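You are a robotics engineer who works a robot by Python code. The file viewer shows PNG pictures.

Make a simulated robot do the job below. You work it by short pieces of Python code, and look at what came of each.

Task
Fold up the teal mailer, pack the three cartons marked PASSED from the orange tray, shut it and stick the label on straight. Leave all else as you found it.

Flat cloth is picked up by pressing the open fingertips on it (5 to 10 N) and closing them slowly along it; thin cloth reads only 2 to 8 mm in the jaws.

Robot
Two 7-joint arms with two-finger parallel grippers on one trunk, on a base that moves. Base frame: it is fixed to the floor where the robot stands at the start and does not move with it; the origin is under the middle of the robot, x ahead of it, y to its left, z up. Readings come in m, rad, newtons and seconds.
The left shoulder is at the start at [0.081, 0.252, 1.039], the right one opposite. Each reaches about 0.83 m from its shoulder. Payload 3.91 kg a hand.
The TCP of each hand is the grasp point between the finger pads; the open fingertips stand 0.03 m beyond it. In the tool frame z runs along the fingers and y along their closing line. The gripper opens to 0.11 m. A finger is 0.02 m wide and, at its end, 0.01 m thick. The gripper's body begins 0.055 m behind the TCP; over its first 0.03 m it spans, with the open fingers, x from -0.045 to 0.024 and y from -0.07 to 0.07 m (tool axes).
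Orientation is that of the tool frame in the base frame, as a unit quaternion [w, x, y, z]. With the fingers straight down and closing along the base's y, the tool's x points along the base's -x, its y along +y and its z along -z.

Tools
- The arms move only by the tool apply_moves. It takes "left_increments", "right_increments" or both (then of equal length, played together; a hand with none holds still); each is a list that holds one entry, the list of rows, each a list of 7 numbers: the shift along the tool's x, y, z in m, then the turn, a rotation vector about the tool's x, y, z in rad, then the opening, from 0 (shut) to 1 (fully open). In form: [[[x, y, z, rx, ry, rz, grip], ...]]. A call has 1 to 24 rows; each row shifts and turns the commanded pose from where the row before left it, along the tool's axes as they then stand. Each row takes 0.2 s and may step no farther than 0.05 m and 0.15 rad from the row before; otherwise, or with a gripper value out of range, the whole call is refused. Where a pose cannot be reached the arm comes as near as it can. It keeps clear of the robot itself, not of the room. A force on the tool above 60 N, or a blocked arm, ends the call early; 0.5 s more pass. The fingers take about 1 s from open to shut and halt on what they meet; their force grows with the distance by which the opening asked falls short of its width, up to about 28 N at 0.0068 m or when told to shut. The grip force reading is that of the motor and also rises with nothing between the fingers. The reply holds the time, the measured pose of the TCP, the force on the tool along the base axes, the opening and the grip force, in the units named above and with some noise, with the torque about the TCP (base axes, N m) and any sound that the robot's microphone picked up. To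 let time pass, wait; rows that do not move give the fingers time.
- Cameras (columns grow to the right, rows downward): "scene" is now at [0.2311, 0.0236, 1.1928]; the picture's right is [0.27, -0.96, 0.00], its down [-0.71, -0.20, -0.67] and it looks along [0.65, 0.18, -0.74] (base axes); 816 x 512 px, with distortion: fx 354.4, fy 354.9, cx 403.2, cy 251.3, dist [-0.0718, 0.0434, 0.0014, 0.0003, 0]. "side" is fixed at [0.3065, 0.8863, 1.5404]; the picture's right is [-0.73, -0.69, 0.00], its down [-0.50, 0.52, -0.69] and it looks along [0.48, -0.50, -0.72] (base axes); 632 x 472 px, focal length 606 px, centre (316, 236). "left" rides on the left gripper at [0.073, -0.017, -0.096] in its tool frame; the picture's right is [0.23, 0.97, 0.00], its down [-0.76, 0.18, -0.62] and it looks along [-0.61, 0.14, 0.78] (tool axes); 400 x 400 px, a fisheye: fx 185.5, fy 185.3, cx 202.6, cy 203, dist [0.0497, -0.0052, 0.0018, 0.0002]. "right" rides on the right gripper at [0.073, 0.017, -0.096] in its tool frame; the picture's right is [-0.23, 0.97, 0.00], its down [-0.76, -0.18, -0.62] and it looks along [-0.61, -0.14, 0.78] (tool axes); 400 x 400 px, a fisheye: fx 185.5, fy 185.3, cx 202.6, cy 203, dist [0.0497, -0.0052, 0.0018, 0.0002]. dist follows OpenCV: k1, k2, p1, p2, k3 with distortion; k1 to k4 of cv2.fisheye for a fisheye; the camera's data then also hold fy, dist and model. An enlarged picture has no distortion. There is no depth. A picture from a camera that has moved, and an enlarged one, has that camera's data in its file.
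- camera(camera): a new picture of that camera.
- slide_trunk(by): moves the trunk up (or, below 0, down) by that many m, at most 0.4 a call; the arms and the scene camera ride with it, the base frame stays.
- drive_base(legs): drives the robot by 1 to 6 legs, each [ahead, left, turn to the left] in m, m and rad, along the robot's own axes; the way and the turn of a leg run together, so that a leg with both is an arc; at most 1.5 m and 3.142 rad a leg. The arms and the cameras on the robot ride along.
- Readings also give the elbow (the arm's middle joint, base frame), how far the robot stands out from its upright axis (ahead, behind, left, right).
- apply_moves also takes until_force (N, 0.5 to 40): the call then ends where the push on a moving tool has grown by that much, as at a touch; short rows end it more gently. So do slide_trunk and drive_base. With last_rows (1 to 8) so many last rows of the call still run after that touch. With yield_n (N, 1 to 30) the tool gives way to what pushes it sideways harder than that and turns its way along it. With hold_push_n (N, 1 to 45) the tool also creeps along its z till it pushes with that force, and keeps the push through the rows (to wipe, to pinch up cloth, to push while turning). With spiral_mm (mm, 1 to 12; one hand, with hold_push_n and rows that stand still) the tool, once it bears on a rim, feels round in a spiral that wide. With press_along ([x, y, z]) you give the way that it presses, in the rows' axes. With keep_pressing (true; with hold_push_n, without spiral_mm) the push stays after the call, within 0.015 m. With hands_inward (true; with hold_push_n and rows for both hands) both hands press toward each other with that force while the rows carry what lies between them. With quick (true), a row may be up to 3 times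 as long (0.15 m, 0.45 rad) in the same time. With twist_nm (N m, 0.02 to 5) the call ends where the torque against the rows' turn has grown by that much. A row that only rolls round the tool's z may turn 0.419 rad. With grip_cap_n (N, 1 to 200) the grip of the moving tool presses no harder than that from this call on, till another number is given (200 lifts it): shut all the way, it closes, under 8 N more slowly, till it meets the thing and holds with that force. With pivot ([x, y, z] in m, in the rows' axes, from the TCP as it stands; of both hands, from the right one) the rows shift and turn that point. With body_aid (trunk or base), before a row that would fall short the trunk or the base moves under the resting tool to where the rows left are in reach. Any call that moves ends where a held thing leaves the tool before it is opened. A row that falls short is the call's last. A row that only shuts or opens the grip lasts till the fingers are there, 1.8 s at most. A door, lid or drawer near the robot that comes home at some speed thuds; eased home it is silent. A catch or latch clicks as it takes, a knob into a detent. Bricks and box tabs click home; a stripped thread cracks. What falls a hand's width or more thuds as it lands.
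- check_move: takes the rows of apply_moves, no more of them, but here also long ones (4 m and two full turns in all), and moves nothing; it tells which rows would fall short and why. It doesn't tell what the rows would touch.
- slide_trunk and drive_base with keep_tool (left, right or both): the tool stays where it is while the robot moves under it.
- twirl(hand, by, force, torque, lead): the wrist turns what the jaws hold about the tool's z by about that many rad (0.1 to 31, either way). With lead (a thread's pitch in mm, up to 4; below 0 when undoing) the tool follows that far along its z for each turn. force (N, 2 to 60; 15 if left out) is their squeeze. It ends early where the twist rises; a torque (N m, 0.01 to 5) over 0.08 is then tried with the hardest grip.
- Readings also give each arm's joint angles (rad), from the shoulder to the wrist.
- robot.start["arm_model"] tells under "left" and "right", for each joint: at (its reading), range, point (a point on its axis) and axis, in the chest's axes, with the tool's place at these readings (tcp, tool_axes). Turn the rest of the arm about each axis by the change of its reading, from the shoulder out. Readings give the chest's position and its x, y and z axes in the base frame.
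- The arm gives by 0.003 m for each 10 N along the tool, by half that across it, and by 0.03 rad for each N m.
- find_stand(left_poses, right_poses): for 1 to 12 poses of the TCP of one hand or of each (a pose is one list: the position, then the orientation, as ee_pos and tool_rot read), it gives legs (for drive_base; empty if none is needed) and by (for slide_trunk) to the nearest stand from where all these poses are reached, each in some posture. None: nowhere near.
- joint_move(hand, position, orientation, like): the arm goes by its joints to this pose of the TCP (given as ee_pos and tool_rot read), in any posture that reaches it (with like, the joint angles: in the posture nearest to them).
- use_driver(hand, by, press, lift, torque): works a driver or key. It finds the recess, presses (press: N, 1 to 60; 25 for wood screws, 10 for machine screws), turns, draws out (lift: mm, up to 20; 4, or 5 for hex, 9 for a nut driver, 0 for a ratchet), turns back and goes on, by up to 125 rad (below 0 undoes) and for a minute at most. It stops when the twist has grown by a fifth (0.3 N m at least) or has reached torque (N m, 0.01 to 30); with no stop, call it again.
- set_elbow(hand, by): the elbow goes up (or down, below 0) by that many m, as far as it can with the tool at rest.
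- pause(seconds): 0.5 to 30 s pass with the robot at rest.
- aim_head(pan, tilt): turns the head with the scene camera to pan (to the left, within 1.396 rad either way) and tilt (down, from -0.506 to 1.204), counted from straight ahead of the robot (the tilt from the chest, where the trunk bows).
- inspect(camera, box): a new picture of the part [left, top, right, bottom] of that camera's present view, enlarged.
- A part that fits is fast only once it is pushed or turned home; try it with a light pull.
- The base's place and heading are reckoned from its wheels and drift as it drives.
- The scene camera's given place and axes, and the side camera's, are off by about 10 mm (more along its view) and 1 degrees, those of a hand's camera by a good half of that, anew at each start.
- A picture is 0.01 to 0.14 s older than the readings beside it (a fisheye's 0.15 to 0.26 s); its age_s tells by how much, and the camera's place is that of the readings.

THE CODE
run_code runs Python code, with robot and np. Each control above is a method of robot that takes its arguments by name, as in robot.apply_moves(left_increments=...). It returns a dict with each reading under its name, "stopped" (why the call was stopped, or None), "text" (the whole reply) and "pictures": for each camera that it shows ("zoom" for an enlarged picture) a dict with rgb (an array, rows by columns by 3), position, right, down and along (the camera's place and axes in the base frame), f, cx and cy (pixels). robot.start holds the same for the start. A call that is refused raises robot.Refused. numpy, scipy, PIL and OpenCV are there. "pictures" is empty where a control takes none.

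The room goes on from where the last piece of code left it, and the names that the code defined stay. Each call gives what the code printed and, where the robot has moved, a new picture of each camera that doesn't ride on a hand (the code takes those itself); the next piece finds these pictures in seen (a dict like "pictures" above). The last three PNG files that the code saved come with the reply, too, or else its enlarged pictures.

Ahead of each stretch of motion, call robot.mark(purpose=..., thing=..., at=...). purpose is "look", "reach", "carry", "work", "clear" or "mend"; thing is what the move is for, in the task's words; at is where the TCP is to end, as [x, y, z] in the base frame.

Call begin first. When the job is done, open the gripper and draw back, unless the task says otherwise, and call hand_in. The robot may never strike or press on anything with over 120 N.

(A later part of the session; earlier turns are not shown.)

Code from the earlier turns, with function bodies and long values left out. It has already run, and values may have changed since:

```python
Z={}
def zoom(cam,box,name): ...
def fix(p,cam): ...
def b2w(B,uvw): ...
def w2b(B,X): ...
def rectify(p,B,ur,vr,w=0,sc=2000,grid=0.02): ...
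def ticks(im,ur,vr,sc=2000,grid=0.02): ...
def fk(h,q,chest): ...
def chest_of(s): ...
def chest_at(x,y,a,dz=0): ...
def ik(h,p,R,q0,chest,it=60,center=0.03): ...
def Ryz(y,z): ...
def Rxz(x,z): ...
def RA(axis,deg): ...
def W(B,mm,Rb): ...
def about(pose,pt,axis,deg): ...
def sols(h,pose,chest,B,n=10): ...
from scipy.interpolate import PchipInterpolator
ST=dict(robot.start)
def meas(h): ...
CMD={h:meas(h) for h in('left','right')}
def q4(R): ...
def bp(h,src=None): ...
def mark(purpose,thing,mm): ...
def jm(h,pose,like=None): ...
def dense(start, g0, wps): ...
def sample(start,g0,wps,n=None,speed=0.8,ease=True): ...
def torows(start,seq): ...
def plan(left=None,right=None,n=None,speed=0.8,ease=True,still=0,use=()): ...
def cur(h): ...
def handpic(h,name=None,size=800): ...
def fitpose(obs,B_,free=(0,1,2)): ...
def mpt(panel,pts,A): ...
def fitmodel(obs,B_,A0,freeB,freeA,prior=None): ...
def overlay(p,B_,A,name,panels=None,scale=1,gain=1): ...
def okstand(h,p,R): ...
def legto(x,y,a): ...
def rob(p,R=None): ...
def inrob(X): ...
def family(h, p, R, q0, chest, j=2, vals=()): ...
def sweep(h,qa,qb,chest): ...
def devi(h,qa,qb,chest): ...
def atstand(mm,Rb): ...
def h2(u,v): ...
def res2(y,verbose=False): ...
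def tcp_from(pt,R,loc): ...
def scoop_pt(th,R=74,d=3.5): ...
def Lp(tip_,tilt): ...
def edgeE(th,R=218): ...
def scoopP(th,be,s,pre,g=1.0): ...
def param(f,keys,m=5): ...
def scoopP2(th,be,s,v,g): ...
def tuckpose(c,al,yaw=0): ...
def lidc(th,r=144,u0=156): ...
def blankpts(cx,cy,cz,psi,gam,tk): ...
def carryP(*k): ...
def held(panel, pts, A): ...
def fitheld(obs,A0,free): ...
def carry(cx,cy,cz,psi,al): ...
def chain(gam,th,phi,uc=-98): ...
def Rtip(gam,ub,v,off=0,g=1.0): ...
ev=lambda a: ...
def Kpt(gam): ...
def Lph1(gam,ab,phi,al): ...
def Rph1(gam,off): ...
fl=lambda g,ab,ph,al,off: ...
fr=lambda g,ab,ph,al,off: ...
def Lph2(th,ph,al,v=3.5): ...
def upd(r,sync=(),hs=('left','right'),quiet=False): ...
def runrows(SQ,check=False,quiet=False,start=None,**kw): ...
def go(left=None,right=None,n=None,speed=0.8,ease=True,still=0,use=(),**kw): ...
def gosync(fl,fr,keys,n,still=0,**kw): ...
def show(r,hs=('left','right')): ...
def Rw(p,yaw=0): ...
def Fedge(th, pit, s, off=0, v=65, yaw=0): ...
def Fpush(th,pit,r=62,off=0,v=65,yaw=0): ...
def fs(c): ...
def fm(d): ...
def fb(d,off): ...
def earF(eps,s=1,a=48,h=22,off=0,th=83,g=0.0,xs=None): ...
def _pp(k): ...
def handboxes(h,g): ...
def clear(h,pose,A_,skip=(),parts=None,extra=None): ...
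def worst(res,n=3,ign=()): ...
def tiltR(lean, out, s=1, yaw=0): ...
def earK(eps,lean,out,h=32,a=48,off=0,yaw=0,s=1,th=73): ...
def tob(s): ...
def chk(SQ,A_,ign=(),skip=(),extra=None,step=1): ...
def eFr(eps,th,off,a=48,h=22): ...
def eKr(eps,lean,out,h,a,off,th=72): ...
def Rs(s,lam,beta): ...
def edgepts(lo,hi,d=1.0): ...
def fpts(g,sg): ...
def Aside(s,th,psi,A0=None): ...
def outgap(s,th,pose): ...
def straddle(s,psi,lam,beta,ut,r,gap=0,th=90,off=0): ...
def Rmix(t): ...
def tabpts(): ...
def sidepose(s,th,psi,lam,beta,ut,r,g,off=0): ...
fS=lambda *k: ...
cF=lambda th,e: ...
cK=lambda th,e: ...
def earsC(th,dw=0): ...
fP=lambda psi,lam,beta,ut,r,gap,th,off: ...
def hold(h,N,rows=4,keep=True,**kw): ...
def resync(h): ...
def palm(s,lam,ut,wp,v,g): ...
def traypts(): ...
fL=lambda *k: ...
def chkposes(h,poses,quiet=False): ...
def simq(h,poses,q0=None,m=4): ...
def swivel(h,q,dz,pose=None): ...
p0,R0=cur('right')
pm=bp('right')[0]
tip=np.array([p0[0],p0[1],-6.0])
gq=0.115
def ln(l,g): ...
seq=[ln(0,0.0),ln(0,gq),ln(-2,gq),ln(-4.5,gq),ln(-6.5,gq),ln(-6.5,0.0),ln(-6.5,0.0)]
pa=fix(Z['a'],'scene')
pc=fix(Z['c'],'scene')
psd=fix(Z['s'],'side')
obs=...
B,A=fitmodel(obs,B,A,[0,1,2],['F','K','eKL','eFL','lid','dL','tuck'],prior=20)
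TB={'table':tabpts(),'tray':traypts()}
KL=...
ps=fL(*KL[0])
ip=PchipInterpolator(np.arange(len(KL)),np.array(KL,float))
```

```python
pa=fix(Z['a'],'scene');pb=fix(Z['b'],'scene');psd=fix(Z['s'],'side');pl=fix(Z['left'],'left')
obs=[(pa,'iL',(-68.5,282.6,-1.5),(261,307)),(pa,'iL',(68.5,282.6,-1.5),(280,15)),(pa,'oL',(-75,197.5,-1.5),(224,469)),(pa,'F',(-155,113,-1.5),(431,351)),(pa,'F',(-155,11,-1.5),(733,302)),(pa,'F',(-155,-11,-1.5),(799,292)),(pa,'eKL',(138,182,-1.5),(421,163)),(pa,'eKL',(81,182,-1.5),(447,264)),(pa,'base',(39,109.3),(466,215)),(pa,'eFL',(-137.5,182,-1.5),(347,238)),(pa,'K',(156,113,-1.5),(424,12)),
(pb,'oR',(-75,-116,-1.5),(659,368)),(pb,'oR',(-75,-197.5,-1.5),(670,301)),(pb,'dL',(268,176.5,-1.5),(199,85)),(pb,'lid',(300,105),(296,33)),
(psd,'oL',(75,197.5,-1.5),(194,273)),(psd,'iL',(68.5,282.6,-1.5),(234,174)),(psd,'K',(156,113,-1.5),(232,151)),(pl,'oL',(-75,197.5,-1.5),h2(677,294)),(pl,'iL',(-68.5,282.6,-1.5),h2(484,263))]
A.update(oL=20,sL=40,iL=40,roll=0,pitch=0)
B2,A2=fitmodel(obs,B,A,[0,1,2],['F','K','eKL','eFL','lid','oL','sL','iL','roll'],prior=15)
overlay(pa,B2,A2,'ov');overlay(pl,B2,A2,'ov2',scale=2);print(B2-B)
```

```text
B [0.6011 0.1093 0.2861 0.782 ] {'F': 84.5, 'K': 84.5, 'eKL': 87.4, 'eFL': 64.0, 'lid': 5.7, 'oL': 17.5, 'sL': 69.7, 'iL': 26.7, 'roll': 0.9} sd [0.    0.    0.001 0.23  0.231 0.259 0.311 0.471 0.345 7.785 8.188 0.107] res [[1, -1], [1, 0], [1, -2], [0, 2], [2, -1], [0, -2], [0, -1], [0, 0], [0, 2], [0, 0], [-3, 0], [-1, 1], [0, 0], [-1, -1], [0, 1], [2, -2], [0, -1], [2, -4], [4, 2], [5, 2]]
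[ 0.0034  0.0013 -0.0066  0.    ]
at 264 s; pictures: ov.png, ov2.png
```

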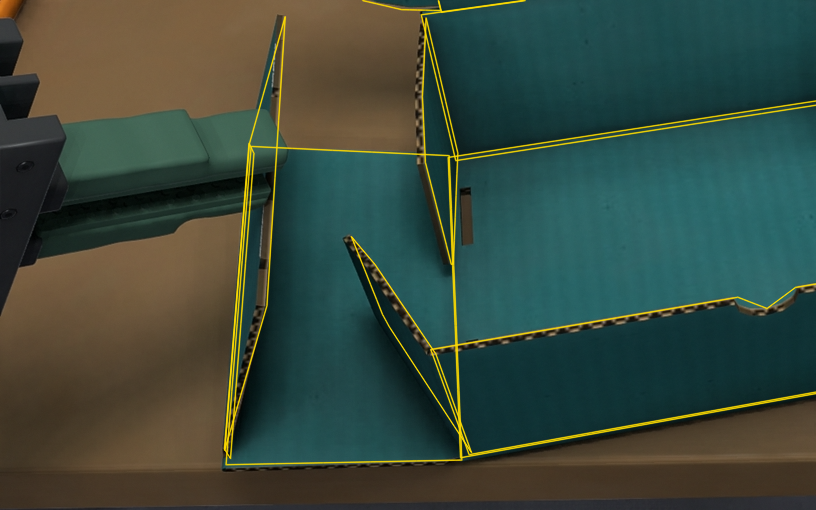

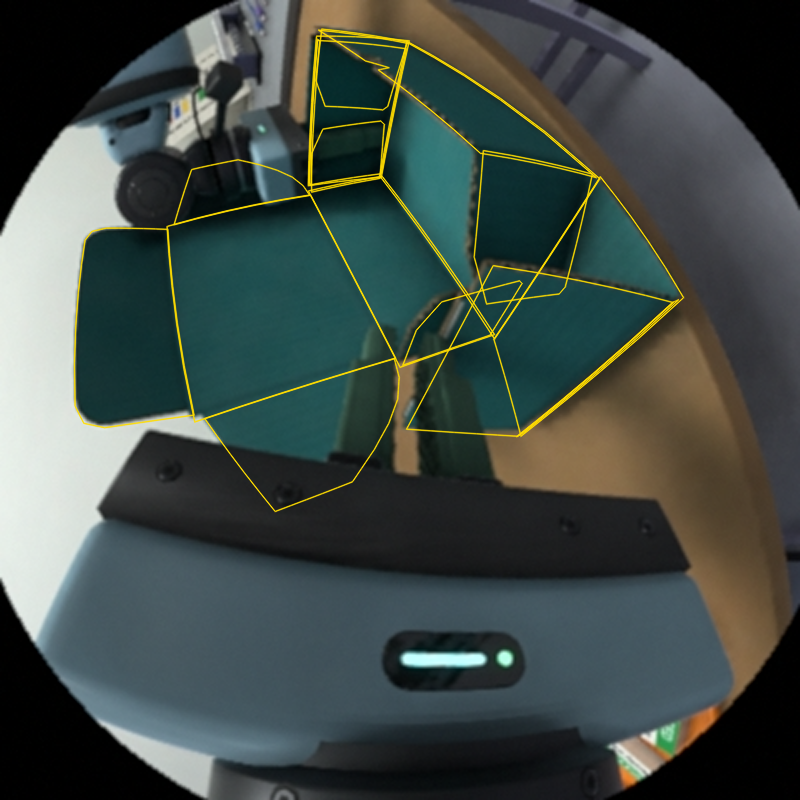

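```python
B,A=B2,A2;A['roll']=0
def earF2(s,eps,lam,beta,a,h,off,th=86):
    S='L' if s>0 else 'R';Aq=dict(A,F=th);Aq['eF'+S]=eps;R=Rs(s,lam,beta)
    P,Pn,Pa,Ph=mpt('eF'+S,[(-74-h,s*(113+a),-3),(-74-h,s*(113+a),-4),(-74-h,s*(114+a),-3),(-75-h,s*(113+a),-3)],Aq);no=Pn-P
    p=P-30*R[:,2];Q=np.r_[fpts(0,1),fpts(0,-1)]@R.T+p;aa=(Q-P)@(Pa-P)+a;hh=(Q-P)@(Ph-P)+h
    m=(aa<69)&(aa>0)&(hh<np.minimum(79-aa/15,76-(aa-45)*0.52))
    return (p+no*(off-((Q[m]-P)@no).min()),R,0.0)
fE=lambda *k:earF2(1,*k)
KE2=[(64,12,32,50,48,7),(80,10,27,50,45,0),(105,7,18,50,43,0),(130,4,10,50,42,0),(152,2,4,50,42,0),(170,0,0,50,42,0)]
Ar=dict(A,oL=9,sL=24,iL=24)
for k in KE2:
    p=fE(*k);print(k[0],p[0].round(0),worst(clear('left',p,dict(Ar,eFL=k[0],F=86)),5))
p0,R0=cur('left');print(p0)
Lw=[((-27,178,148),Rs(1,22,52),0.0),((-32,172,135),Rs(1,17,42),0.0),((-38,170,100),Rs(1,13,35),0.0),fE(*KE2[0])]
SQ,RW=plan(left=Lw,speed=0.6);chk(SQ,Ar)
chkposes('left',Lw+[fE(*k) for k in KE2])
```

```text
64 [-47. 168.  74.] [('iL/body', 4), ('eFL/f-', 7), ('eFL/f+', 15), ('eFL/f-2', 18), ('eFL/f+2', 28)]
80 [-35. 146.  73.] [('eFL/f-', 2), ('eFL/f-2', 8), ('eFL/f+', 9), ('iL/body', 17), ('eFL/f+2', 20)]
105 [-29. 122.  73.] [('eFL/f-', 2), ('eFL/f-2', 3), ('eFL/f+', 10), ('eFL/f+2', 17), ('eKL/f+', 23)]
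130 [-31.  98.  73.] [('eFL/f-2', 1), ('eFL/f-', 1), ('eFL/f+', 9), ('eFL/f+2', 12), ('eKL/f+', 29)]
152 [-41.  78.  73.] [('eFL/f-2', 0), ('eFL/f-', 2), ('eFL/f+', 6), ('eFL/f+2', 8), ('F/f+', 26)]
170 [-55.  66.  72.] [('eFL/f-', 1), ('eFL/f-2', 1), ('eFL/f+', 2), ('eFL/f+2', 4), ('F/f+', 10)]
[-30.547  180.5771 134.4849]
l 0 [-29. 180. 141.] 0.05 [('iL/body', 28), ('eFL/f+', 44), ('eFL/f-', 52)]
l 1 [-27. 178. 148.] 0.01 [('iL/body', 39), ('eFL/f+', 51), ('eFL/f-', 56)]
l 2 [-28. 176. 146.] 0.0 [('iL/body', 43), ('eFL/f+', 48), ('eFL/f-', 52)]
l 3 [-30. 174. 141.] 0.0 [('eFL/f+', 42), ('iL/body', 44), ('eFL/f-', 45)]
l 4 [-32. 172. 134.] 0.0 [('eFL/f+', 35), ('eFL/f-', 37), ('iL/body', 43)]
l 5 [-35. 171. 119.] 0.0 [('eFL/f-', 23), ('eFL/f+', 23), ('iL/body', 34)]
l 6 [-38. 170.  98.] 0.0 [('eFL/f-', 8), ('eFL/f+', 13), ('iL/body', 20)]
l 7 [-44. 169.  82.] 0.0 [('eFL/f-', 6), ('iL/body', 9), ('eFL/f+', 13)]
l 8 [-47. 168.  74.] 0.0 [('iL/body', 4), ('eFL/f-', 7), ('eFL/f+', 15)]
every row is in reach
at 264 s; pictures: scene, side
```

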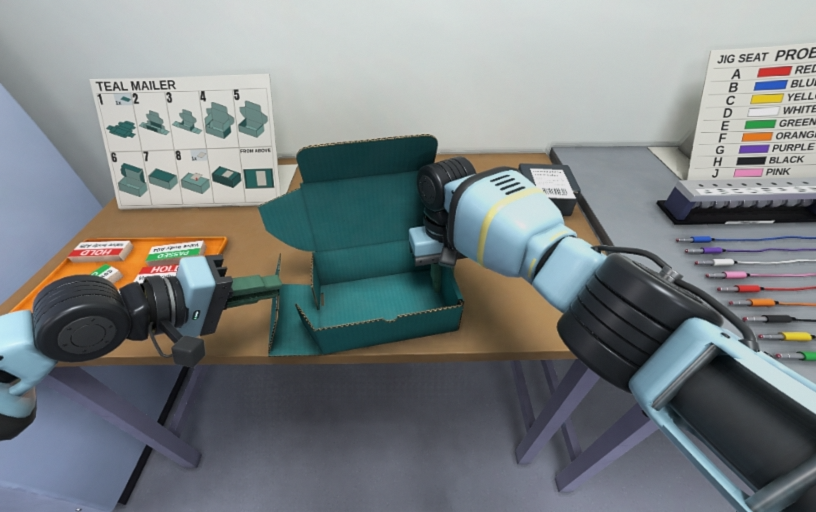

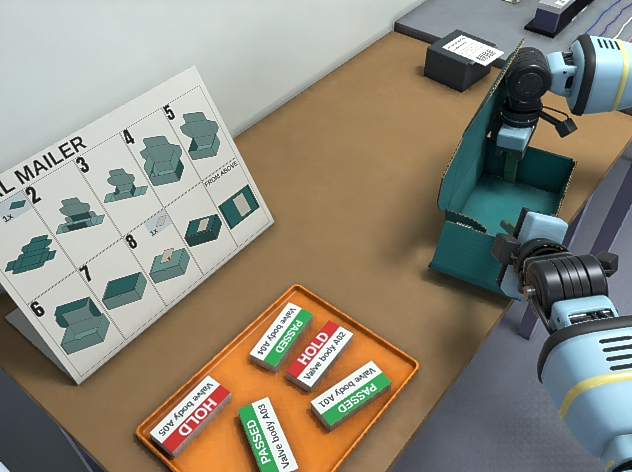

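```python
KE2=[(64,9,15,50,48,8),(80,8,13,50,45,0),(105,6,10,50,43,0),(130,4,6,50,42,0),(152,2,3,50,42,0),(170,0,0,50,42,0)]
Lw=[((-31,196,142),Rs(1,23,54),0.0),((-33,192,150),Rs(1,18,40),0.0),((-40,174,122),Rs(1,12,22),0.0),fE(*KE2[0])]
SQ,RW=plan(left=Lw,speed=0.7);chk(SQ,dict(A,oL=10,sL=32,iL=32),step=2)
mark('mend','teal mailer: left front ear, which blocks the side wall',Lw[-1][0])
r=runrows(SQ)
zoom('scene',[215,230,395,380],'a');zoom('side',[400,140,632,360],'s');handpic('left')
```

```text
l 0 [-31. 192. 139.] 0.03 [('iL/f+2', 38), ('iL/body', 40), ('iL/f+', 43)]
l 2 [-32. 195. 148.] 0.0 [('iL/f+2', 44), ('iL/f+', 48), ('iL/f-', 58)]
l 4 [-34. 191. 149.] 0.0 [('iL/f+2', 47), ('iL/f+', 49), ('iL/f-', 59)]
l 6 [-37. 182. 138.] 0.0 [('iL/f+2', 43), ('eFL/f-', 43), ('eFL/f+', 45)]
l 8 [-42. 171. 111.] 0.0 [('eFL/f-', 18), ('eFL/f+', 24), ('eFL/f-2', 38)]
l 10 [-47. 163.  78.] 0.0 [('eFL/f-', 8), ('eFL/f-2', 10), ('eFL/f+', 17)]
rows 11 t 267.0 stopped: None
  left uvw [-48.  160.8  77.5] z [ 0.15 -0.26 -0.95] y [ 0.    0.96 -0.26] F [0.2 0.2 0.8] M [-0.03  0.02  0.02] w 0.0 gf 22.2 q [ 1.44  0.79 -1.1   1.9   1.14 -1.41  1.21]
at 267 s; pictures: scene, side, a.png, s.png, left.png
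```

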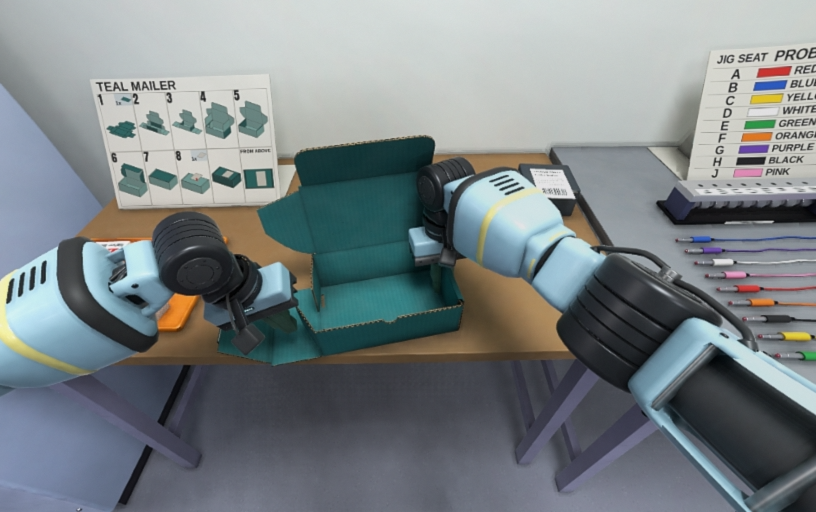

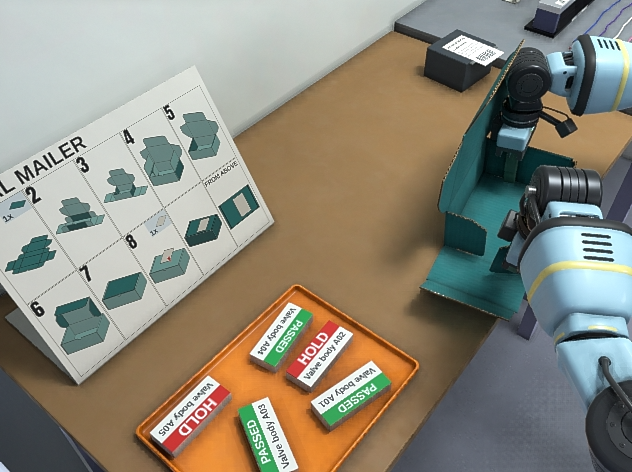

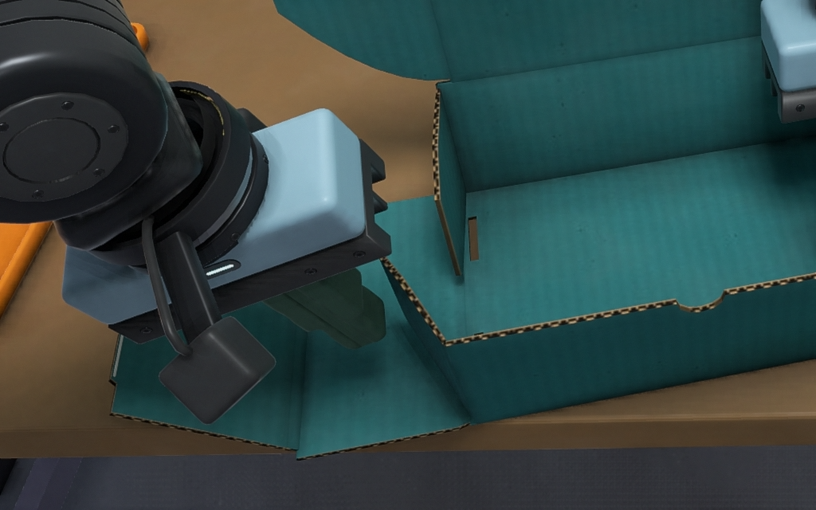

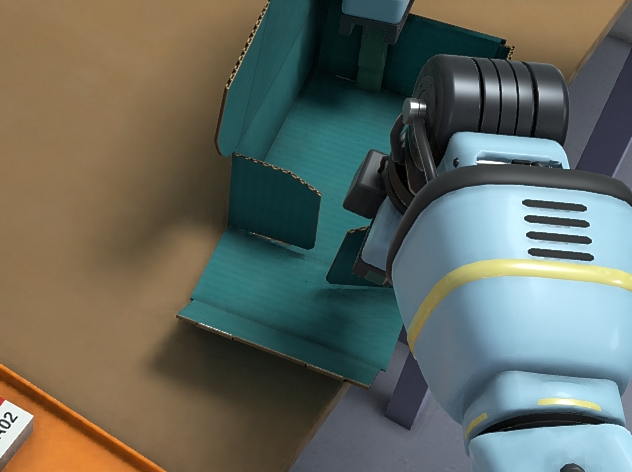

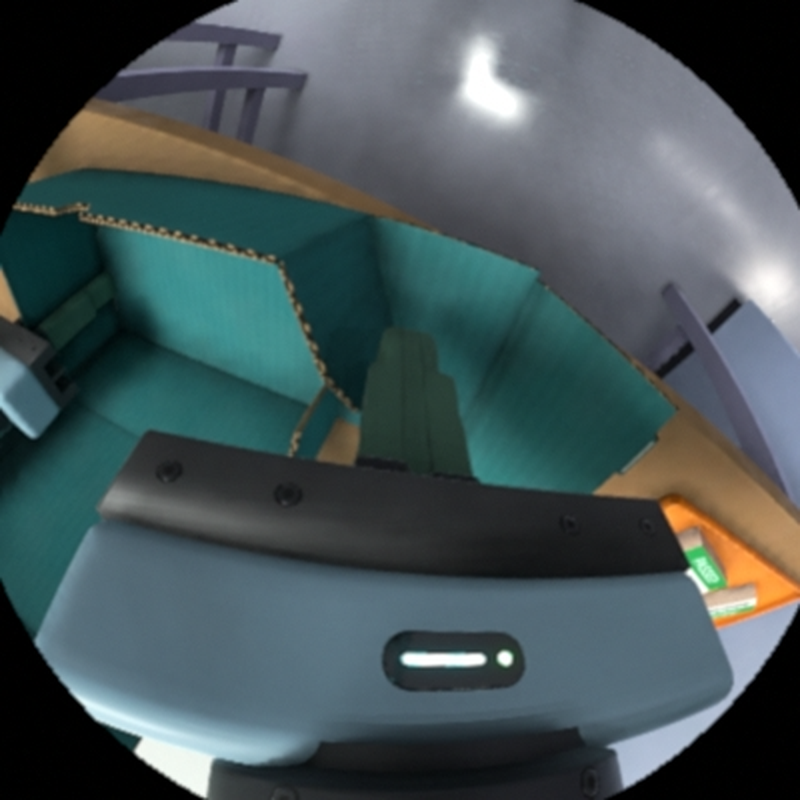

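```python
pa=fix(Z['a'],'scene');psd=fix(Z['s'],'side');pl=fix(Z['left'],'left')
obs=[(pa,'iL',(-68.5,282.6,-1.5),(111,414)),(pa,'oL',(-75,197.5,-1.5),(297,458)),(pa,'F',(-155,113,-1.5),(446,343)),(pa,'F',(-155,11,-1.5),(675,302)),(pa,'F',(-155,-11,-1.5),(726,292)),(pa,'eKL',(138,182,-1.5),(436,198)),(pa,'eKL',(81,182,-1.5),(458,275)),(pa,'base',(39,109.3),(474,239)),(pa,'eFL',(-137.5,182,-1.5),(384,260)),(pa,'K',(156,113,-1.5),(439,84)),
(psd,'oL',(75,197.5,-1.5),(189,299)),(psd,'iL',(68.5,282.6,-1.5),(177,316)),(psd,'iL',(-68.5,282.6,-1.5),(370,386)),(psd,'K',(156,113,-1.5),(233,154)),(pl,'oL',(-75,197.5,-1.5),h2(538,271)),(pl,'iL',(-68.5,282.6,-1.5),h2(676,407))]
A.update(oL=5,sL=18,iL=18)
B,A=fitmodel(obs,B,A,[0,1,2],['F','K','eKL','eFL','oL','sL','iL'],prior=8)
fE=lambda *k:earF2(1,*k,th=85)
KE2=[(64,9,15,50,48,8),(80,8,13,50,45,0),(105,6,10,50,43,0),(130,4,6,50,42,0),(152,2,3,50,42,0),(172,0,0,50,42,0)]
mark('mend','teal mailer: fold the left front ear further in',fE(*KE2[-1])[0])
r=go(left=param(fE,KE2,3)[1:],n=12,still=1,use=('left',))
r=go(left=param(fE,[KE2[-1],(150,2,3,50,42,1),(125,5,7,50,43,1),(100,8,12,50,45,2),(80,12,17,50,48,6)],3)[1:],n=9)
zoom('scene',[215,230,395,380],'a');handpic('left')
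```

```text
B [0.5996 0.1078 0.2867 0.782 ] {'F': 84.6, 'K': 84.5, 'eKL': 86.7, 'eFL': 64.0, 'oL': -0.5, 'sL': 21.0, 'iL': 20.9} sd [0.    0.    0.002 0.35  0.285 0.335 0.407 0.373 5.248 5.412] res [[2, 1], [1, 1], [-1, 0], [2, -1], [-1, 1], [0, 0], [0, 0], [0, -1], [-2, -4], [-2, -1], [3, 0], [2, 0], [1, 3], [3, -4], [1, 3], [1, 4]]
rows 13 t 269.9 stopped: None
  left uvw [-56.9  66.7  72.5] z [ 0. -0. -1.] y [-0.  1. -0.] F [ 0.9 -0.3  0.8] M [ 0.01 -0.03  0.02] w 0.0 gf 22.4 q [ 1.58  0.38 -1.22  1.59  1.15 -1.73  1.3 ]
rows 9 t 272.2 stopped: None
  left uvw [-38.3 150.6  81. ] z [ 0.21 -0.29 -0.93] y [-0.    0.96 -0.29] F [-0.5  0.6  0.6] M [-0.01  0.   -0.02] w 0.0 gf 22.0 q [ 1.43  0.77 -1.09  1.9   1.08 -1.38  1.23]
at 272 s; pictures: scene, side, a.png, left.png
```

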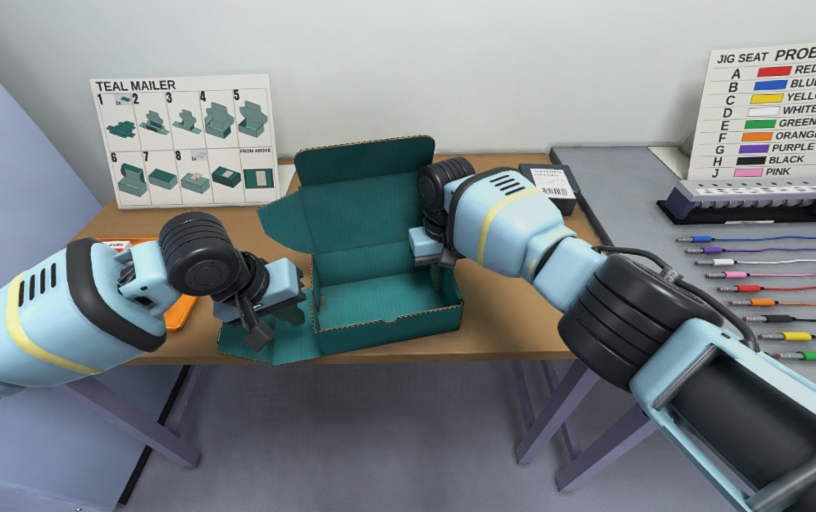

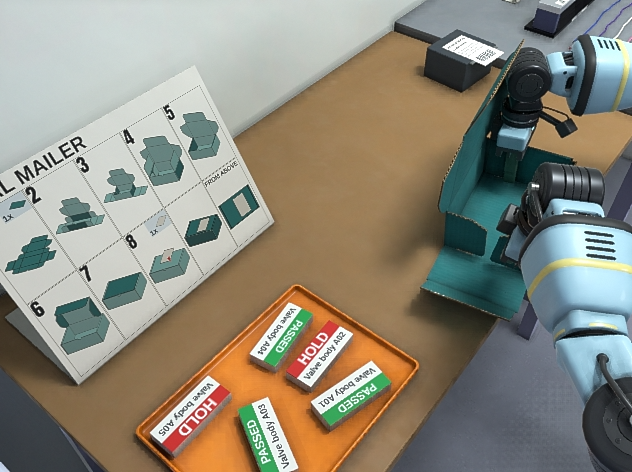

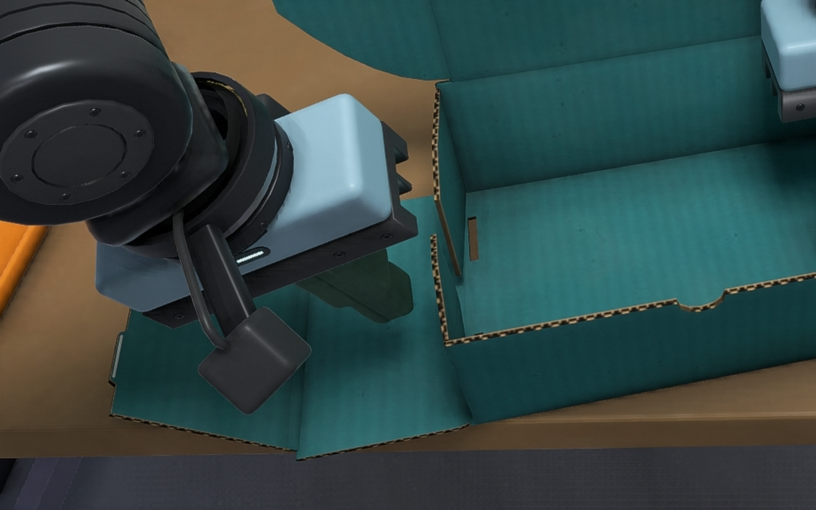

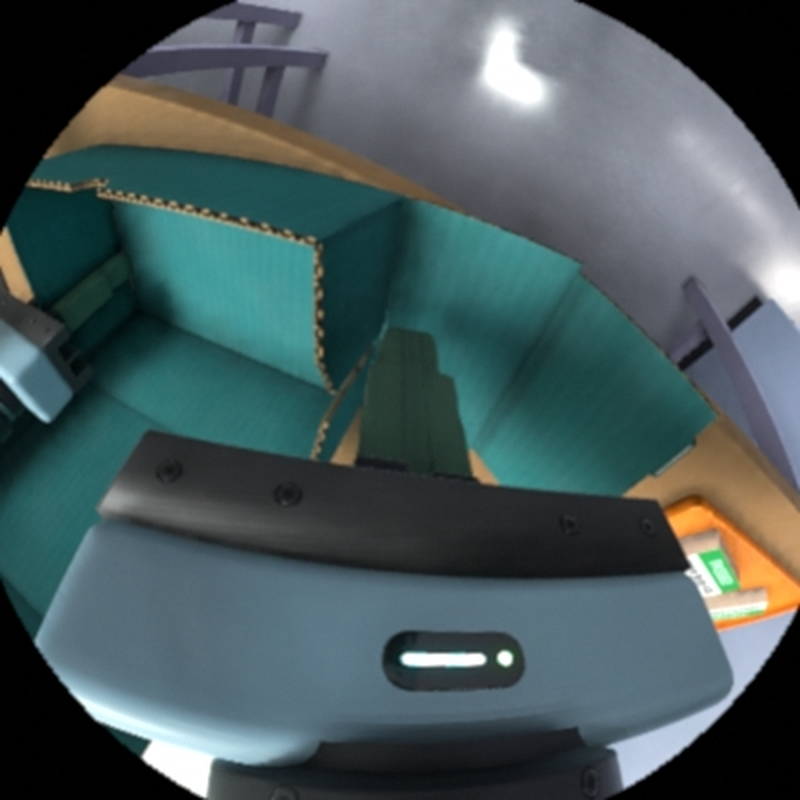

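```python
A['eFL']=86
TB={'table':tabpts(),'tray':traypts()}
def sidepose(s,th,psi,lam,beta,ut,r,g,off=0):
    S='L' if s>0 else 'R';Aq=Aside(s,th,psi);R=Rs(s,lam,beta);sg=-s
    P,Pn,Pr=mpt('i'+S,[(ut,s*(204+r),-3),(ut,s*(204+r),-4),(ut,s*(205+r),-3)],Aq);no=Pn-P;er=Pr-P
    p=P-R@np.array([0,sg*(55*g+5),30]);Q=(np.r_[fpts(g,sg),fpts(g,-sg)] if (psi<20 or g<0.02) else fpts(g,sg))@R.T+p
    rr=(Q-P)@er+r;m=(Q[:,0]>np.where(rr<-6.5,-75,-71+rr*0.035))&(rr<78.6)&(rr>(0 if psi>20 else -80))
    if not m.any(): m=Q[:,0]>Q[:,0].max()-1
    return (p+no*(off-((Q[m]-P)@no).min()),R,g)
KL=[(0,42,50,52,-54,32,0,5),(10,53,46,56,-44,29,0,0),(28,57,37,58,-28,25,0,0),(48,59,27,58,-17,24,0,0),(68,61,19,56,-12,25,0.05,0),(82,63,14,53,-10,31,0.33,0),(87,69,11,49,-10,42,0.57,0),(88.5,80,10,46,-10,51,0.69,-1)]
ip=PchipInterpolator(np.arange(len(KL)),np.array(KL,float))
for t in np.arange(0,len(KL)-0.9,0.5):
    k=ip(t);p=fL(*k);res=clear('left',p,Aside(1,*k[:2]),extra=TB)
    print(k[:2].round(0),p[0].round(0),round(outgap(1,k[0],p),1),worst(res,1),worst({a:b for a,b in res.items() if a[0][0] not in 'ios' or a[1][0]!='f'},3))
ps=fL(*KL[0])
Lw=[((-80,172,74),Rs(1,28,28),0),((-116,215,48),Rs(1,43,44),0),((-108,247,24),Rs(1,49,51),0),ps]
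SQ,RW=plan(left=Lw,speed=0.75);chk(SQ,A,extra=TB)
chkposes('left',Lw+[fL(*k) for k in KL]+[straddle(1,135,9,22,-10,57),straddle(1,180,14,0,-10,72)])
```

```text
[ 0. 42.] [-77. 256.  19.] 99 [('iL/f-2', 5)] [('table/f+', 6), ('table/f-', 11), ('table/f+2', 26)]
[ 4. 49.] [-72. 249.  33.] 99 [('iL/f-', 2)] [('table/f+', 13), ('table/f-', 21), ('table/f+2', 31)]
[10. 53.] [-66. 243.  46.] 99 [('iL/f-', 2)] [('table/f+', 24), ('table/f-', 33), ('iL/clamp-', 36)]
[18. 55.] [-56. 236.  60.] 99 [('iL/f-', 2)] [('iL/body', 38), ('table/f+', 38), ('iL/clamp-', 40)]
[28. 57.] [-46. 226.  75.] 99 [('iL/f-', 3)] [('iL/body', 40), ('iL/clamp-', 45), ('table/f+', 53)]
[38. 58.] [-38. 213.  89.] 99 [('iL/f-', 2)] [('iL/body', 46), ('iL/clamp-', 53), ('iL/clamp+', 60)]
[48. 59.] [-31. 197. 101.] 99 [('iL/f-', 2)] [('eFL/f-', 50), ('eFL/f+', 53), ('iL/body', 57)]
[58. 60.] [-26. 179. 109.] 99 [('iL/f-', 1)] [('eFL/f-', 38), ('eFL/f+', 38), ('eKL/f+', 51)]
[68. 61.] [-22. 162. 113.] 99 [('iL/f+', 1)] [('eFL/f+', 26), ('eFL/f-', 27), ('eKL/f+', 38)]
[76. 62.] [-19. 149. 111.] -4.9 [('iL/f+', -4)] [('eFL/f+', 15), ('eFL/f-', 25), ('eKL/f+', 26)]
[82. 63.] [-17. 140. 107.] -2.7 [('oL/f+', 0)] [('eFL/f+', 7), ('eKL/f+', 17), ('eFL/f+2', 29)]
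[85. 65.] [-16. 133. 103.] 1.4 [('iL/f-', 1)] [('eFL/f+', 6), ('eKL/f+', 14), ('eFL/f+2', 25)]
[87. 69.] [-16. 127.  99.] 3.1 [('iL/f-', 1)] [('eFL/f+', 7), ('eKL/f+', 13), ('eFL/f+2', 25)]
[88. 74.] [-15. 121.  95.] 2.9 [('iL/f-', 2)] [('eFL/f+', 7), ('eKL/f+', 12), ('eFL/f+2', 24)]
[88. 80.] [-15. 116.  90.] 1.3 [('iL/f-', 0)] [('eFL/f+', 5), ('eKL/f+', 11), ('eFL/f+2', 22)]
l 0 [-45. 151.  78.] 0.0 [('eFL/f-', 15), ('eFL/f-2', 18), ('eFL/f+', 24)]
l 1 [-57. 157.  78.] 0.0 [('eFL/f-', 20), ('eFL/f-2', 24), ('eFL/f+', 29)]
l 2 [-68. 164.  76.] 0.0 [('eFL/f-', 26), ('F/f-', 30), ('eFL/f-2', 31)]
l 3 [-79. 171.  74.] 0.0 [('eFL/f-', 33), ('F/f-', 34), ('eFL/f-2', 39)]
l 4 [-90. 179.  71.] 0.0 [('eFL/f-', 40), ('F/f-', 40), ('oL/f+', 41)]
l 5 [-102.  189.   66.] 0.0 [('oL/f+', 40), ('iL/f+', 43), ('sL/f+', 45)]
l 6 [-112.  200.   59.] 0.0 [('iL/f+', 35), ('oL/f+', 39), ('sL/f+', 40)]
l 7 [-116.  212.   51.] 0.0 [('iL/f+', 26), ('iL/f-', 34), ('sL/f+', 35)]
l 8 [-113.  227.   38.] 0.0 [('iL/f+', 13), ('iL/f-', 18), ('sL/f+', 28)]
l 9 [-108.  246.   24.] 0.0 [('iL/f-', 7), ('iL/f+', 12), ('iL/f-2', 27)]
l 10 [-91. 254.  20.] 0.0 [('iL/f-', 6), ('iL/f-2', 10), ('iL/f+', 16)]
l 11 [-77. 256.  19.] 0.0 [('iL/f-2', 4), ('table/f+', 6), ('iL/f-', 7)]
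every row is in reach
at 272 s; pictures: scene, side
```

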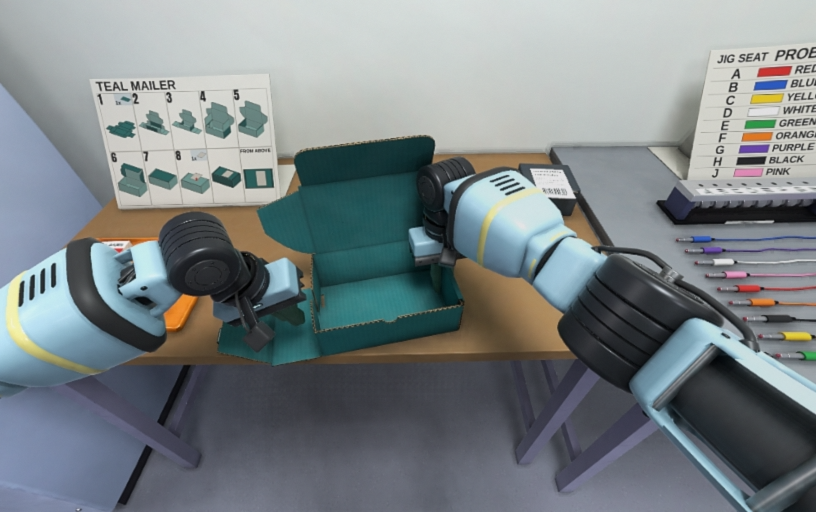

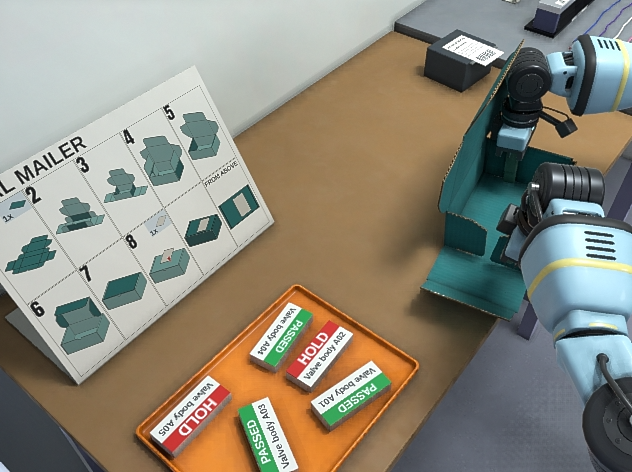

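```python
KL=[(0,42,50,52,-54,32,0,5),(10,53,46,56,-44,29,0,0),(28,57,37,59,-28,26,0,0),(48,59,27,61,-17,26,0,0),(68,62,19,62,-12,30,0.05,0),(81,65,14,58,-10,38,0.36,0),(86.5,71,11,51,-10,46,0.6,0),(88.5,80,10,46,-10,51,0.69,-1)]
ip=PchipInterpolator(np.arange(len(KL)),np.array(KL,float))
for t in np.arange(3,len(KL)-0.9,0.33):
    k=ip(t);p=fL(*k);res=clear('left',p,Aside(1,*k[:2]),extra=TB);print(k[:2].round(0),round(outgap(1,k[0],p),1),worst(res,2))
Lw=[((-80,172,74),Rs(1,28,28),0),((-118,215,48),Rs(1,43,44),0),((-111,249,23),Rs(1,49,51),0),ps]
mark('reach','teal mailer: under the left side panel',ps[0])
r=go(left=Lw,speed=0.75)
mark('work','teal mailer: raise the left side wall',fL(*KL[3])[0])
r=runrows({'left':[W(B,*fL(*ip(t))[:2])+(0,) for t in [0.3,0.7,1.1,1.5,1.9,2.3,2.7,3.0]]})
zoom('scene',[230,170,470,390],'b');overlay(fix(Z['b'],'scene'),B,Aside(1,48,59),'ov')
```

```text
[48. 59.] 99 [('iL/f-', 1), ('iL/f+', 3)]
[55. 60.] 99 [('iL/f-', 0), ('iL/f+', 1)]
[62. 61.] 99 [('iL/f+', 0), ('iL/f-', 1)]
[68. 62.] 99 [('iL/f+', 0), ('iL/f-', 2)]
[73. 63.] 99 [('iL/f+', -4), ('iL/f-', 2)]
[77. 64.] -14.5 [('sL/f+', -5), ('iL/f+', -5)]
[81. 65.] -9.8 [('oL/f+', -4), ('sL/f+', -1)]
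[83. 66.] -6.5 [('oL/f+', -3), ('eFL/f+', 2)]
[85. 68.] -3.0 [('oL/f+', 0), ('iL/f-', 1)]
[86. 71.] -0.6 [('oL/f+', 1), ('iL/f-', 1)]
[87. 73.] 0.6 [('oL/f+', 1), ('iL/f-', 2)]
[88. 76.] 1.3 [('iL/f-', 1), ('oL/f+', 2)]
[88. 80.] 1.4 [('iL/f-', 0), ('oL/f+', 2)]
rows 12 t 275.1 stopped: None
  left uvw [-78.  258.6  18.9] z [ 0.77 -0.51 -0.39] y [ 0.    0.61 -0.79] F [-0.2 -0.1  0.3] M [ 0.01 -0.01 -0.01] w 0.0 gf 22.0 q [ 0.48  1.12 -0.72  2.13 -0.38 -0.45  2.37]
rows 8 t 277.1 stopped: None
  left uvw [-31.6 198.3 102.3] z [ 0.46 -0.78 -0.43] y [ 0.01  0.48 -0.88] F [-0.6  1.6 -1.2] M [ 0.05 -0.    0.01] w 0.0 gf 22.6 q [ 1.72  1.2  -1.76  2.    0.76 -0.07  1.82]
at 277 s; pictures: scene, side, b.png, ov.png
```

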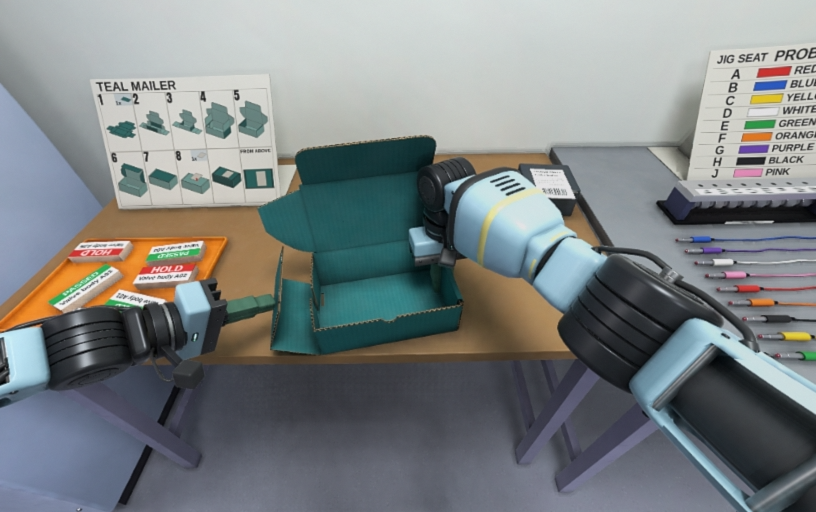

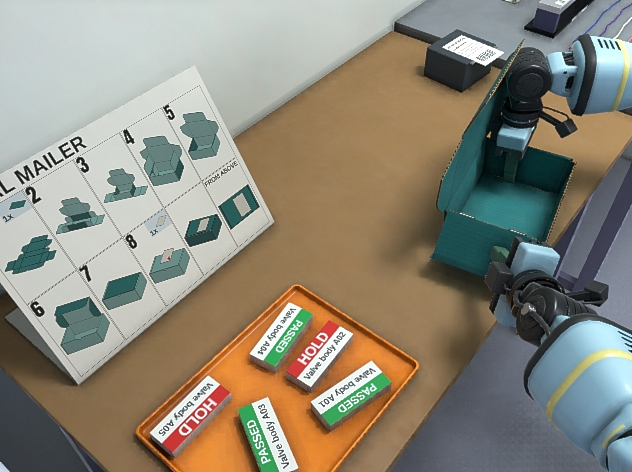

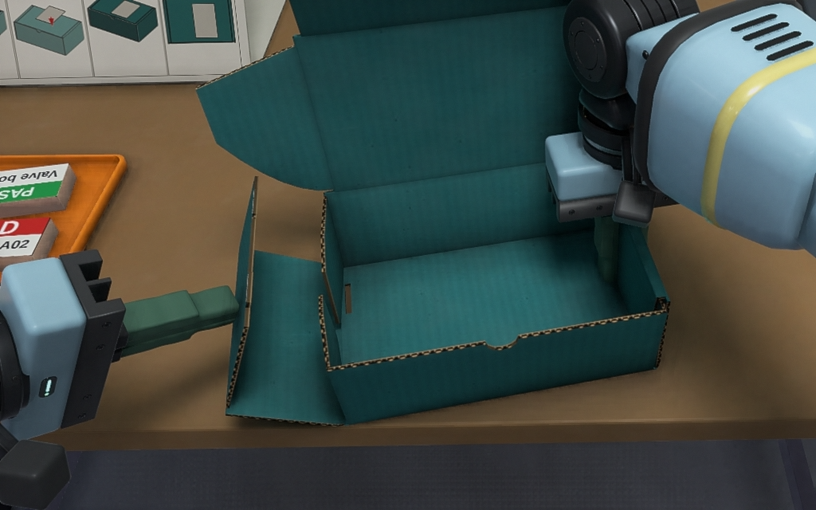

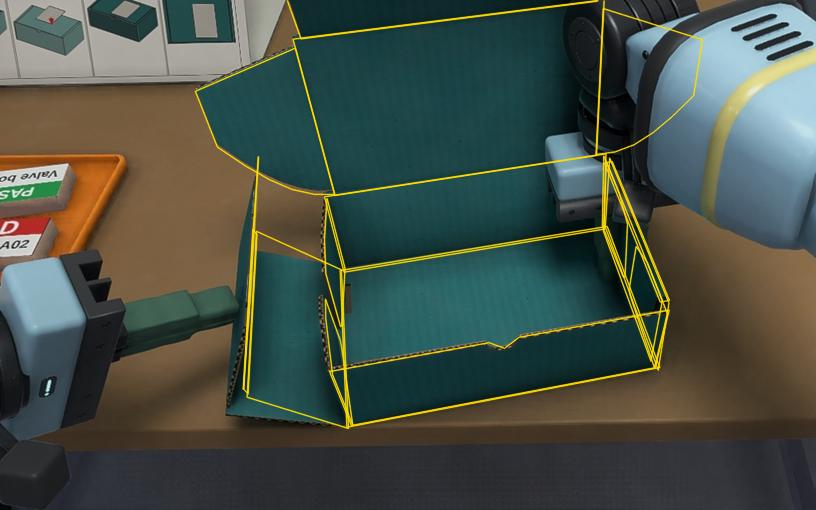

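```python
zoom('scene',[255,235,365,365],'a');zoom('side',[400,140,632,360],'s');handpic('left');print(ST['left_mean force'] if 'left_mean force' in r else None)
```

```text
None
at 277 s; pictures: a.png, s.png, left.png
```

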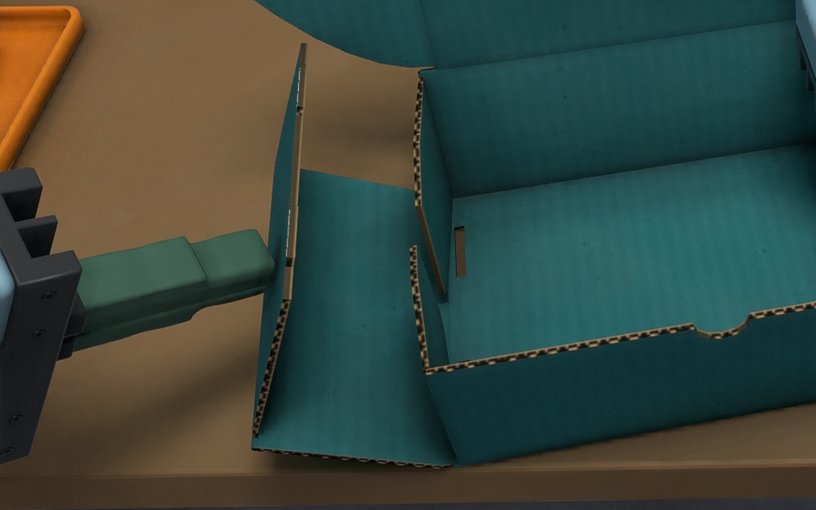

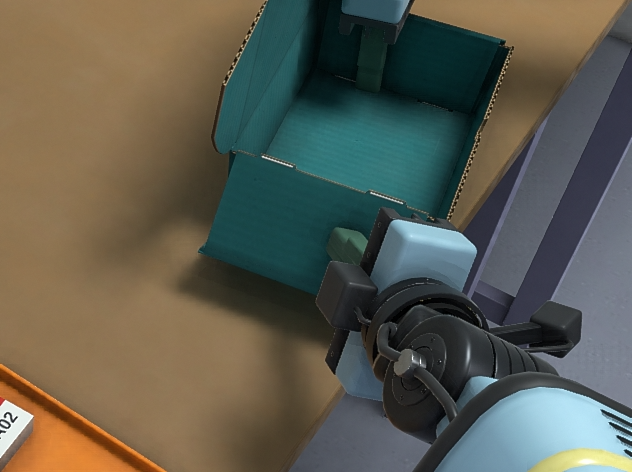

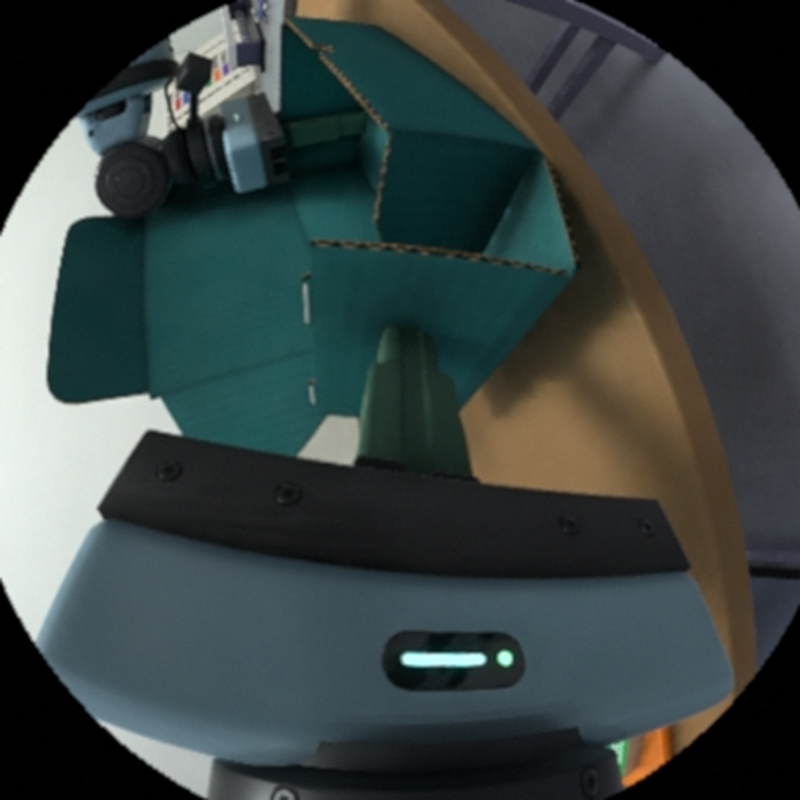

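```python
pa=fix(Z['a'],'scene');psd=fix(Z['s'],'side');pl=fix(Z['left'],'left');pb=fix(Z['b'],'scene')
obs=[(pa,'iL',(-68.5,282.6,-1.5),(286,299)),(pa,'iL',(68.5,282.6,-1.5),(304,44)),(pa,'oL',(-75,197.5,-1.5),(253,449)),(pa,'F',(-155,113,-1.5),(427,372)),(pa,'F',(-155,11,-1.5),(694,326)),(pa,'F',(-155,-11,-1.5),(750,316)),(pa,'eKL',(138,182,-1.5),(418,204)),(pa,'eKL',(81,182,-1.5),(444,294)),(pa,'base',(39,109.3),(460,251)),(pa,'eFL',(-137.5,182,-1.5),(413,247)),(pa,'K',(156,113,-1.5),(421,72)),(pb,'oR',(-75,-116,-1.5),(659,368)),
(psd,'oL',(75,197.5,-1.5),(198,251)),(psd,'iL',(68.5,282.6,-1.5),(235,153)),(pl,'oL',(-75,197.5,-1.5),h2(577,267)),(pl,'iL',(-68.5,282.6,-1.5),h2(311,243))]
A.update(oL=33,sL=40,iL=40)
B,A=fitmodel(obs,B,A,[0,1,2],['F','K','eKL','eFL','oL','sL','iL'],prior=8)
th0,ps0=A['oL'],A['sL']+A['iL']
p,R=bp('left');tip=p+30*R[:,2];P0,P1=mpt('iL',[(0,204,-3),(0,205,-3)],A);print(tip,(tip-P0)@(P1-P0),worst(clear('left',(p,R,0),A),3))
print(mpt('eFL',[(-77,178,-3)],A),mpt('eKL',[(77,178,-3)],A))
```

```text
B [0.6016 0.1089 0.2819 0.782 ] {'F': 84.4, 'K': 84.6, 'eKL': 87.3, 'eFL': 85.2, 'oL': 31.3, 'sL': 49.4, 'iL': 33.7} sd [0.    0.    0.002 0.257 0.249 0.298 0.366 0.256 4.65  4.825] res [[0, 1], [-1, -1], [3, -3], [-1, 1], [0, -1], [0, -1], [0, 0], [0, 0], [1, 0], [0, 1], [-2, -1], [-1, 0], [3, -1], [4, -2], [4, 2], [4, 2]]
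[-20.9729 174.3421  89.5231] 43.48731248924987 [('iL/f-', 1), ('iL/f+', 1), ('iL/f-2', 21)]
[[ -9.9639 120.0647   7.875 ]] [[  9.7251 117.6867   7.7288]]
at 277 s; pictures: none, as the robot has not moved
```

```python
KL=[(31,83,26,61,-21,43,0,0),(37,83,25,57,-20,44,0.35,0),(45,83,22,53,-19,45,0.62,0),(58,82,18,52,-17,46,0.66,0),(72,81,14,50,-15,47,0.68,0),(83,81,11,47,-14,49,0.69,0),(88.5,83,10,44,-13,51,0.69,-1)]
ip=PchipInterpolator(np.arange(len(KL)),np.array(KL,float))
for t in np.arange(0,len(KL)-0.9,0.5):
    k=ip(t);p=fL(*k);res=clear('left',p,Aside(1,*k[:2]),extra=TB)
    print(k[:2].round(0),p[0].round(0),round(outgap(1,k[0],p),1),worst(res,2),worst({a:b for a,b in res.items() if a[0][0] not in 'ios' or a[1][0]!='f'},2))
fQ=lambda psi,lam,beta,ut,r,gap,th,off:straddle(1,psi,lam,beta,ut,r,gap,th,off)
KQ=[(83,10,44,-13,51,1,89,-1),(96,10,40,-13,53,-1,90,-1),(114,11,32,-13,55,-1,90,-1),(133,12,23,-13,57,-1,90,-1),(150,13,14,-13,60,-1,90,-0.5)]
PP_=[fL(*ip(t)) for t in np.arange(0.5,len(KL)-0.9,0.5)]+[fQ(*k) for k in KQ[1:]]+[straddle(1,180,14,0,-13,72)]
print(cur('left')[0]);chkposes('left',PP_)
for q,e,el in simq('left',PP_)[::2]: print(q.round(2),round(e,3),el.round(2))
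```

```text
[31. 83.] [-34. 202.  97.] 99 [('iL/f-', 1), ('iL/f+', 2)] [('eFL/f-', 53), ('eFL/f+', 56)]
[34. 83.] [-34. 202.  93.] 99 [('iL/f-', 1), ('iL/f+', 3)] [('eFL/f-', 49), ('eFL/f+', 62)]
[37. 83.] [-33. 202.  90.] 99 [('iL/f-', 2), ('iL/f+', 3)] [('eFL/f-', 45), ('table/f+', 50)]
[41. 83.] [-32. 201.  87.] 99 [('iL/f-', 2), ('sL/f+', 13)] [('table/f+', 40), ('eFL/f-', 41)]
[45. 83.] [-30. 196.  87.] 24.8 [('iL/f-', 1), ('sL/f+', 22)] [('table/f+', 35), ('eFL/f-', 36)]
[51. 83.] [-28. 187.  90.] 22.8 [('iL/f-', 1), ('oL/f+', 23)] [('eFL/f-', 31), ('table/f+', 38)]
[58. 82.] [-26. 174.  93.] 21.2 [('iL/f-', 1), ('oL/f+', 21)] [('eFL/f-', 26), ('table/f+', 40)]
[65. 81.] [-24. 162.  95.] 18.6 [('iL/f-', 2), ('oL/f+', 19)] [('eFL/f-', 26), ('eKL/f-', 41)]
[72. 81.] [-22. 149.  95.] 15.1 [('iL/f-', 2), ('oL/f+', 15)] [('eFL/f+', 30), ('eFL/f-', 30)]
[78. 81.] [-21. 137.  94.] 11.1 [('iL/f-', 1), ('oL/f+', 11)] [('eFL/f+', 20), ('eKL/f+', 28)]
[83. 81.] [-20. 128.  93.] 7.4 [('iL/f-', 1), ('oL/f+', 8)] [('eFL/f+', 11), ('eKL/f+', 20)]
[86. 82.] [-19. 121.  91.] 4.6 [('iL/f-', 0), ('oL/f+', 6)] [('eFL/f+', 7), ('eKL/f+', 15)]
[88. 83.] [-18. 116.  89.] 2.5 [('iL/f-', 0), ('oL/f+', 3)] [('eFL/f+', 6), ('eKL/f+', 13)]
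[-33.8498 196.2983 101.0322]
left hand would fall short: row 13, 14, 15, 16, 17 (row 13: joint 3, 7 at its end (1 is at the shoulder); short by 0.005 m and 0.035 rad; another posture of the arm reaches the last pose; with body_aid the robot looks for a place from which the rows are in reach)
[ 1.9   1.17 -1.98  1.97  0.83 -0.02  1.78] 0.0 [0.18 0.58 1.11]
[ 2.08  1.11 -2.18  1.96  0.91 -0.03  1.74] 0.0 [0.2  0.58 1.13]
[ 2.29  0.98 -2.43  1.92  0.99  0.05  1.79] 0.0 [0.23 0.56 1.17]
[ 2.4   0.81 -2.57  1.87  0.97  0.14  1.94] 0.001 [0.27 0.52 1.2 ]
[ 2.41  0.69 -2.57  1.82  0.68  0.16  2.31] 0.014 [0.3  0.5  1.21]
[ 2.42  0.61 -2.57  1.78  0.45  0.16  2.59] 0.016 [0.31 0.48 1.22]
[ 2.43  0.51 -2.57  1.76  0.24  0.13  2.86] 0.043 [0.33 0.45 1.23]
[ 2.61  0.18 -2.57  1.82  0.33  0.07  3.  ] 0.242 [0.34 0.34 1.3 ]
[ 2.77 -0.31 -2.57  1.92  0.57  0.15  3.  ] 0.449 [0.31 0.18 1.33]
at 277 s; pictures: scene, side
```

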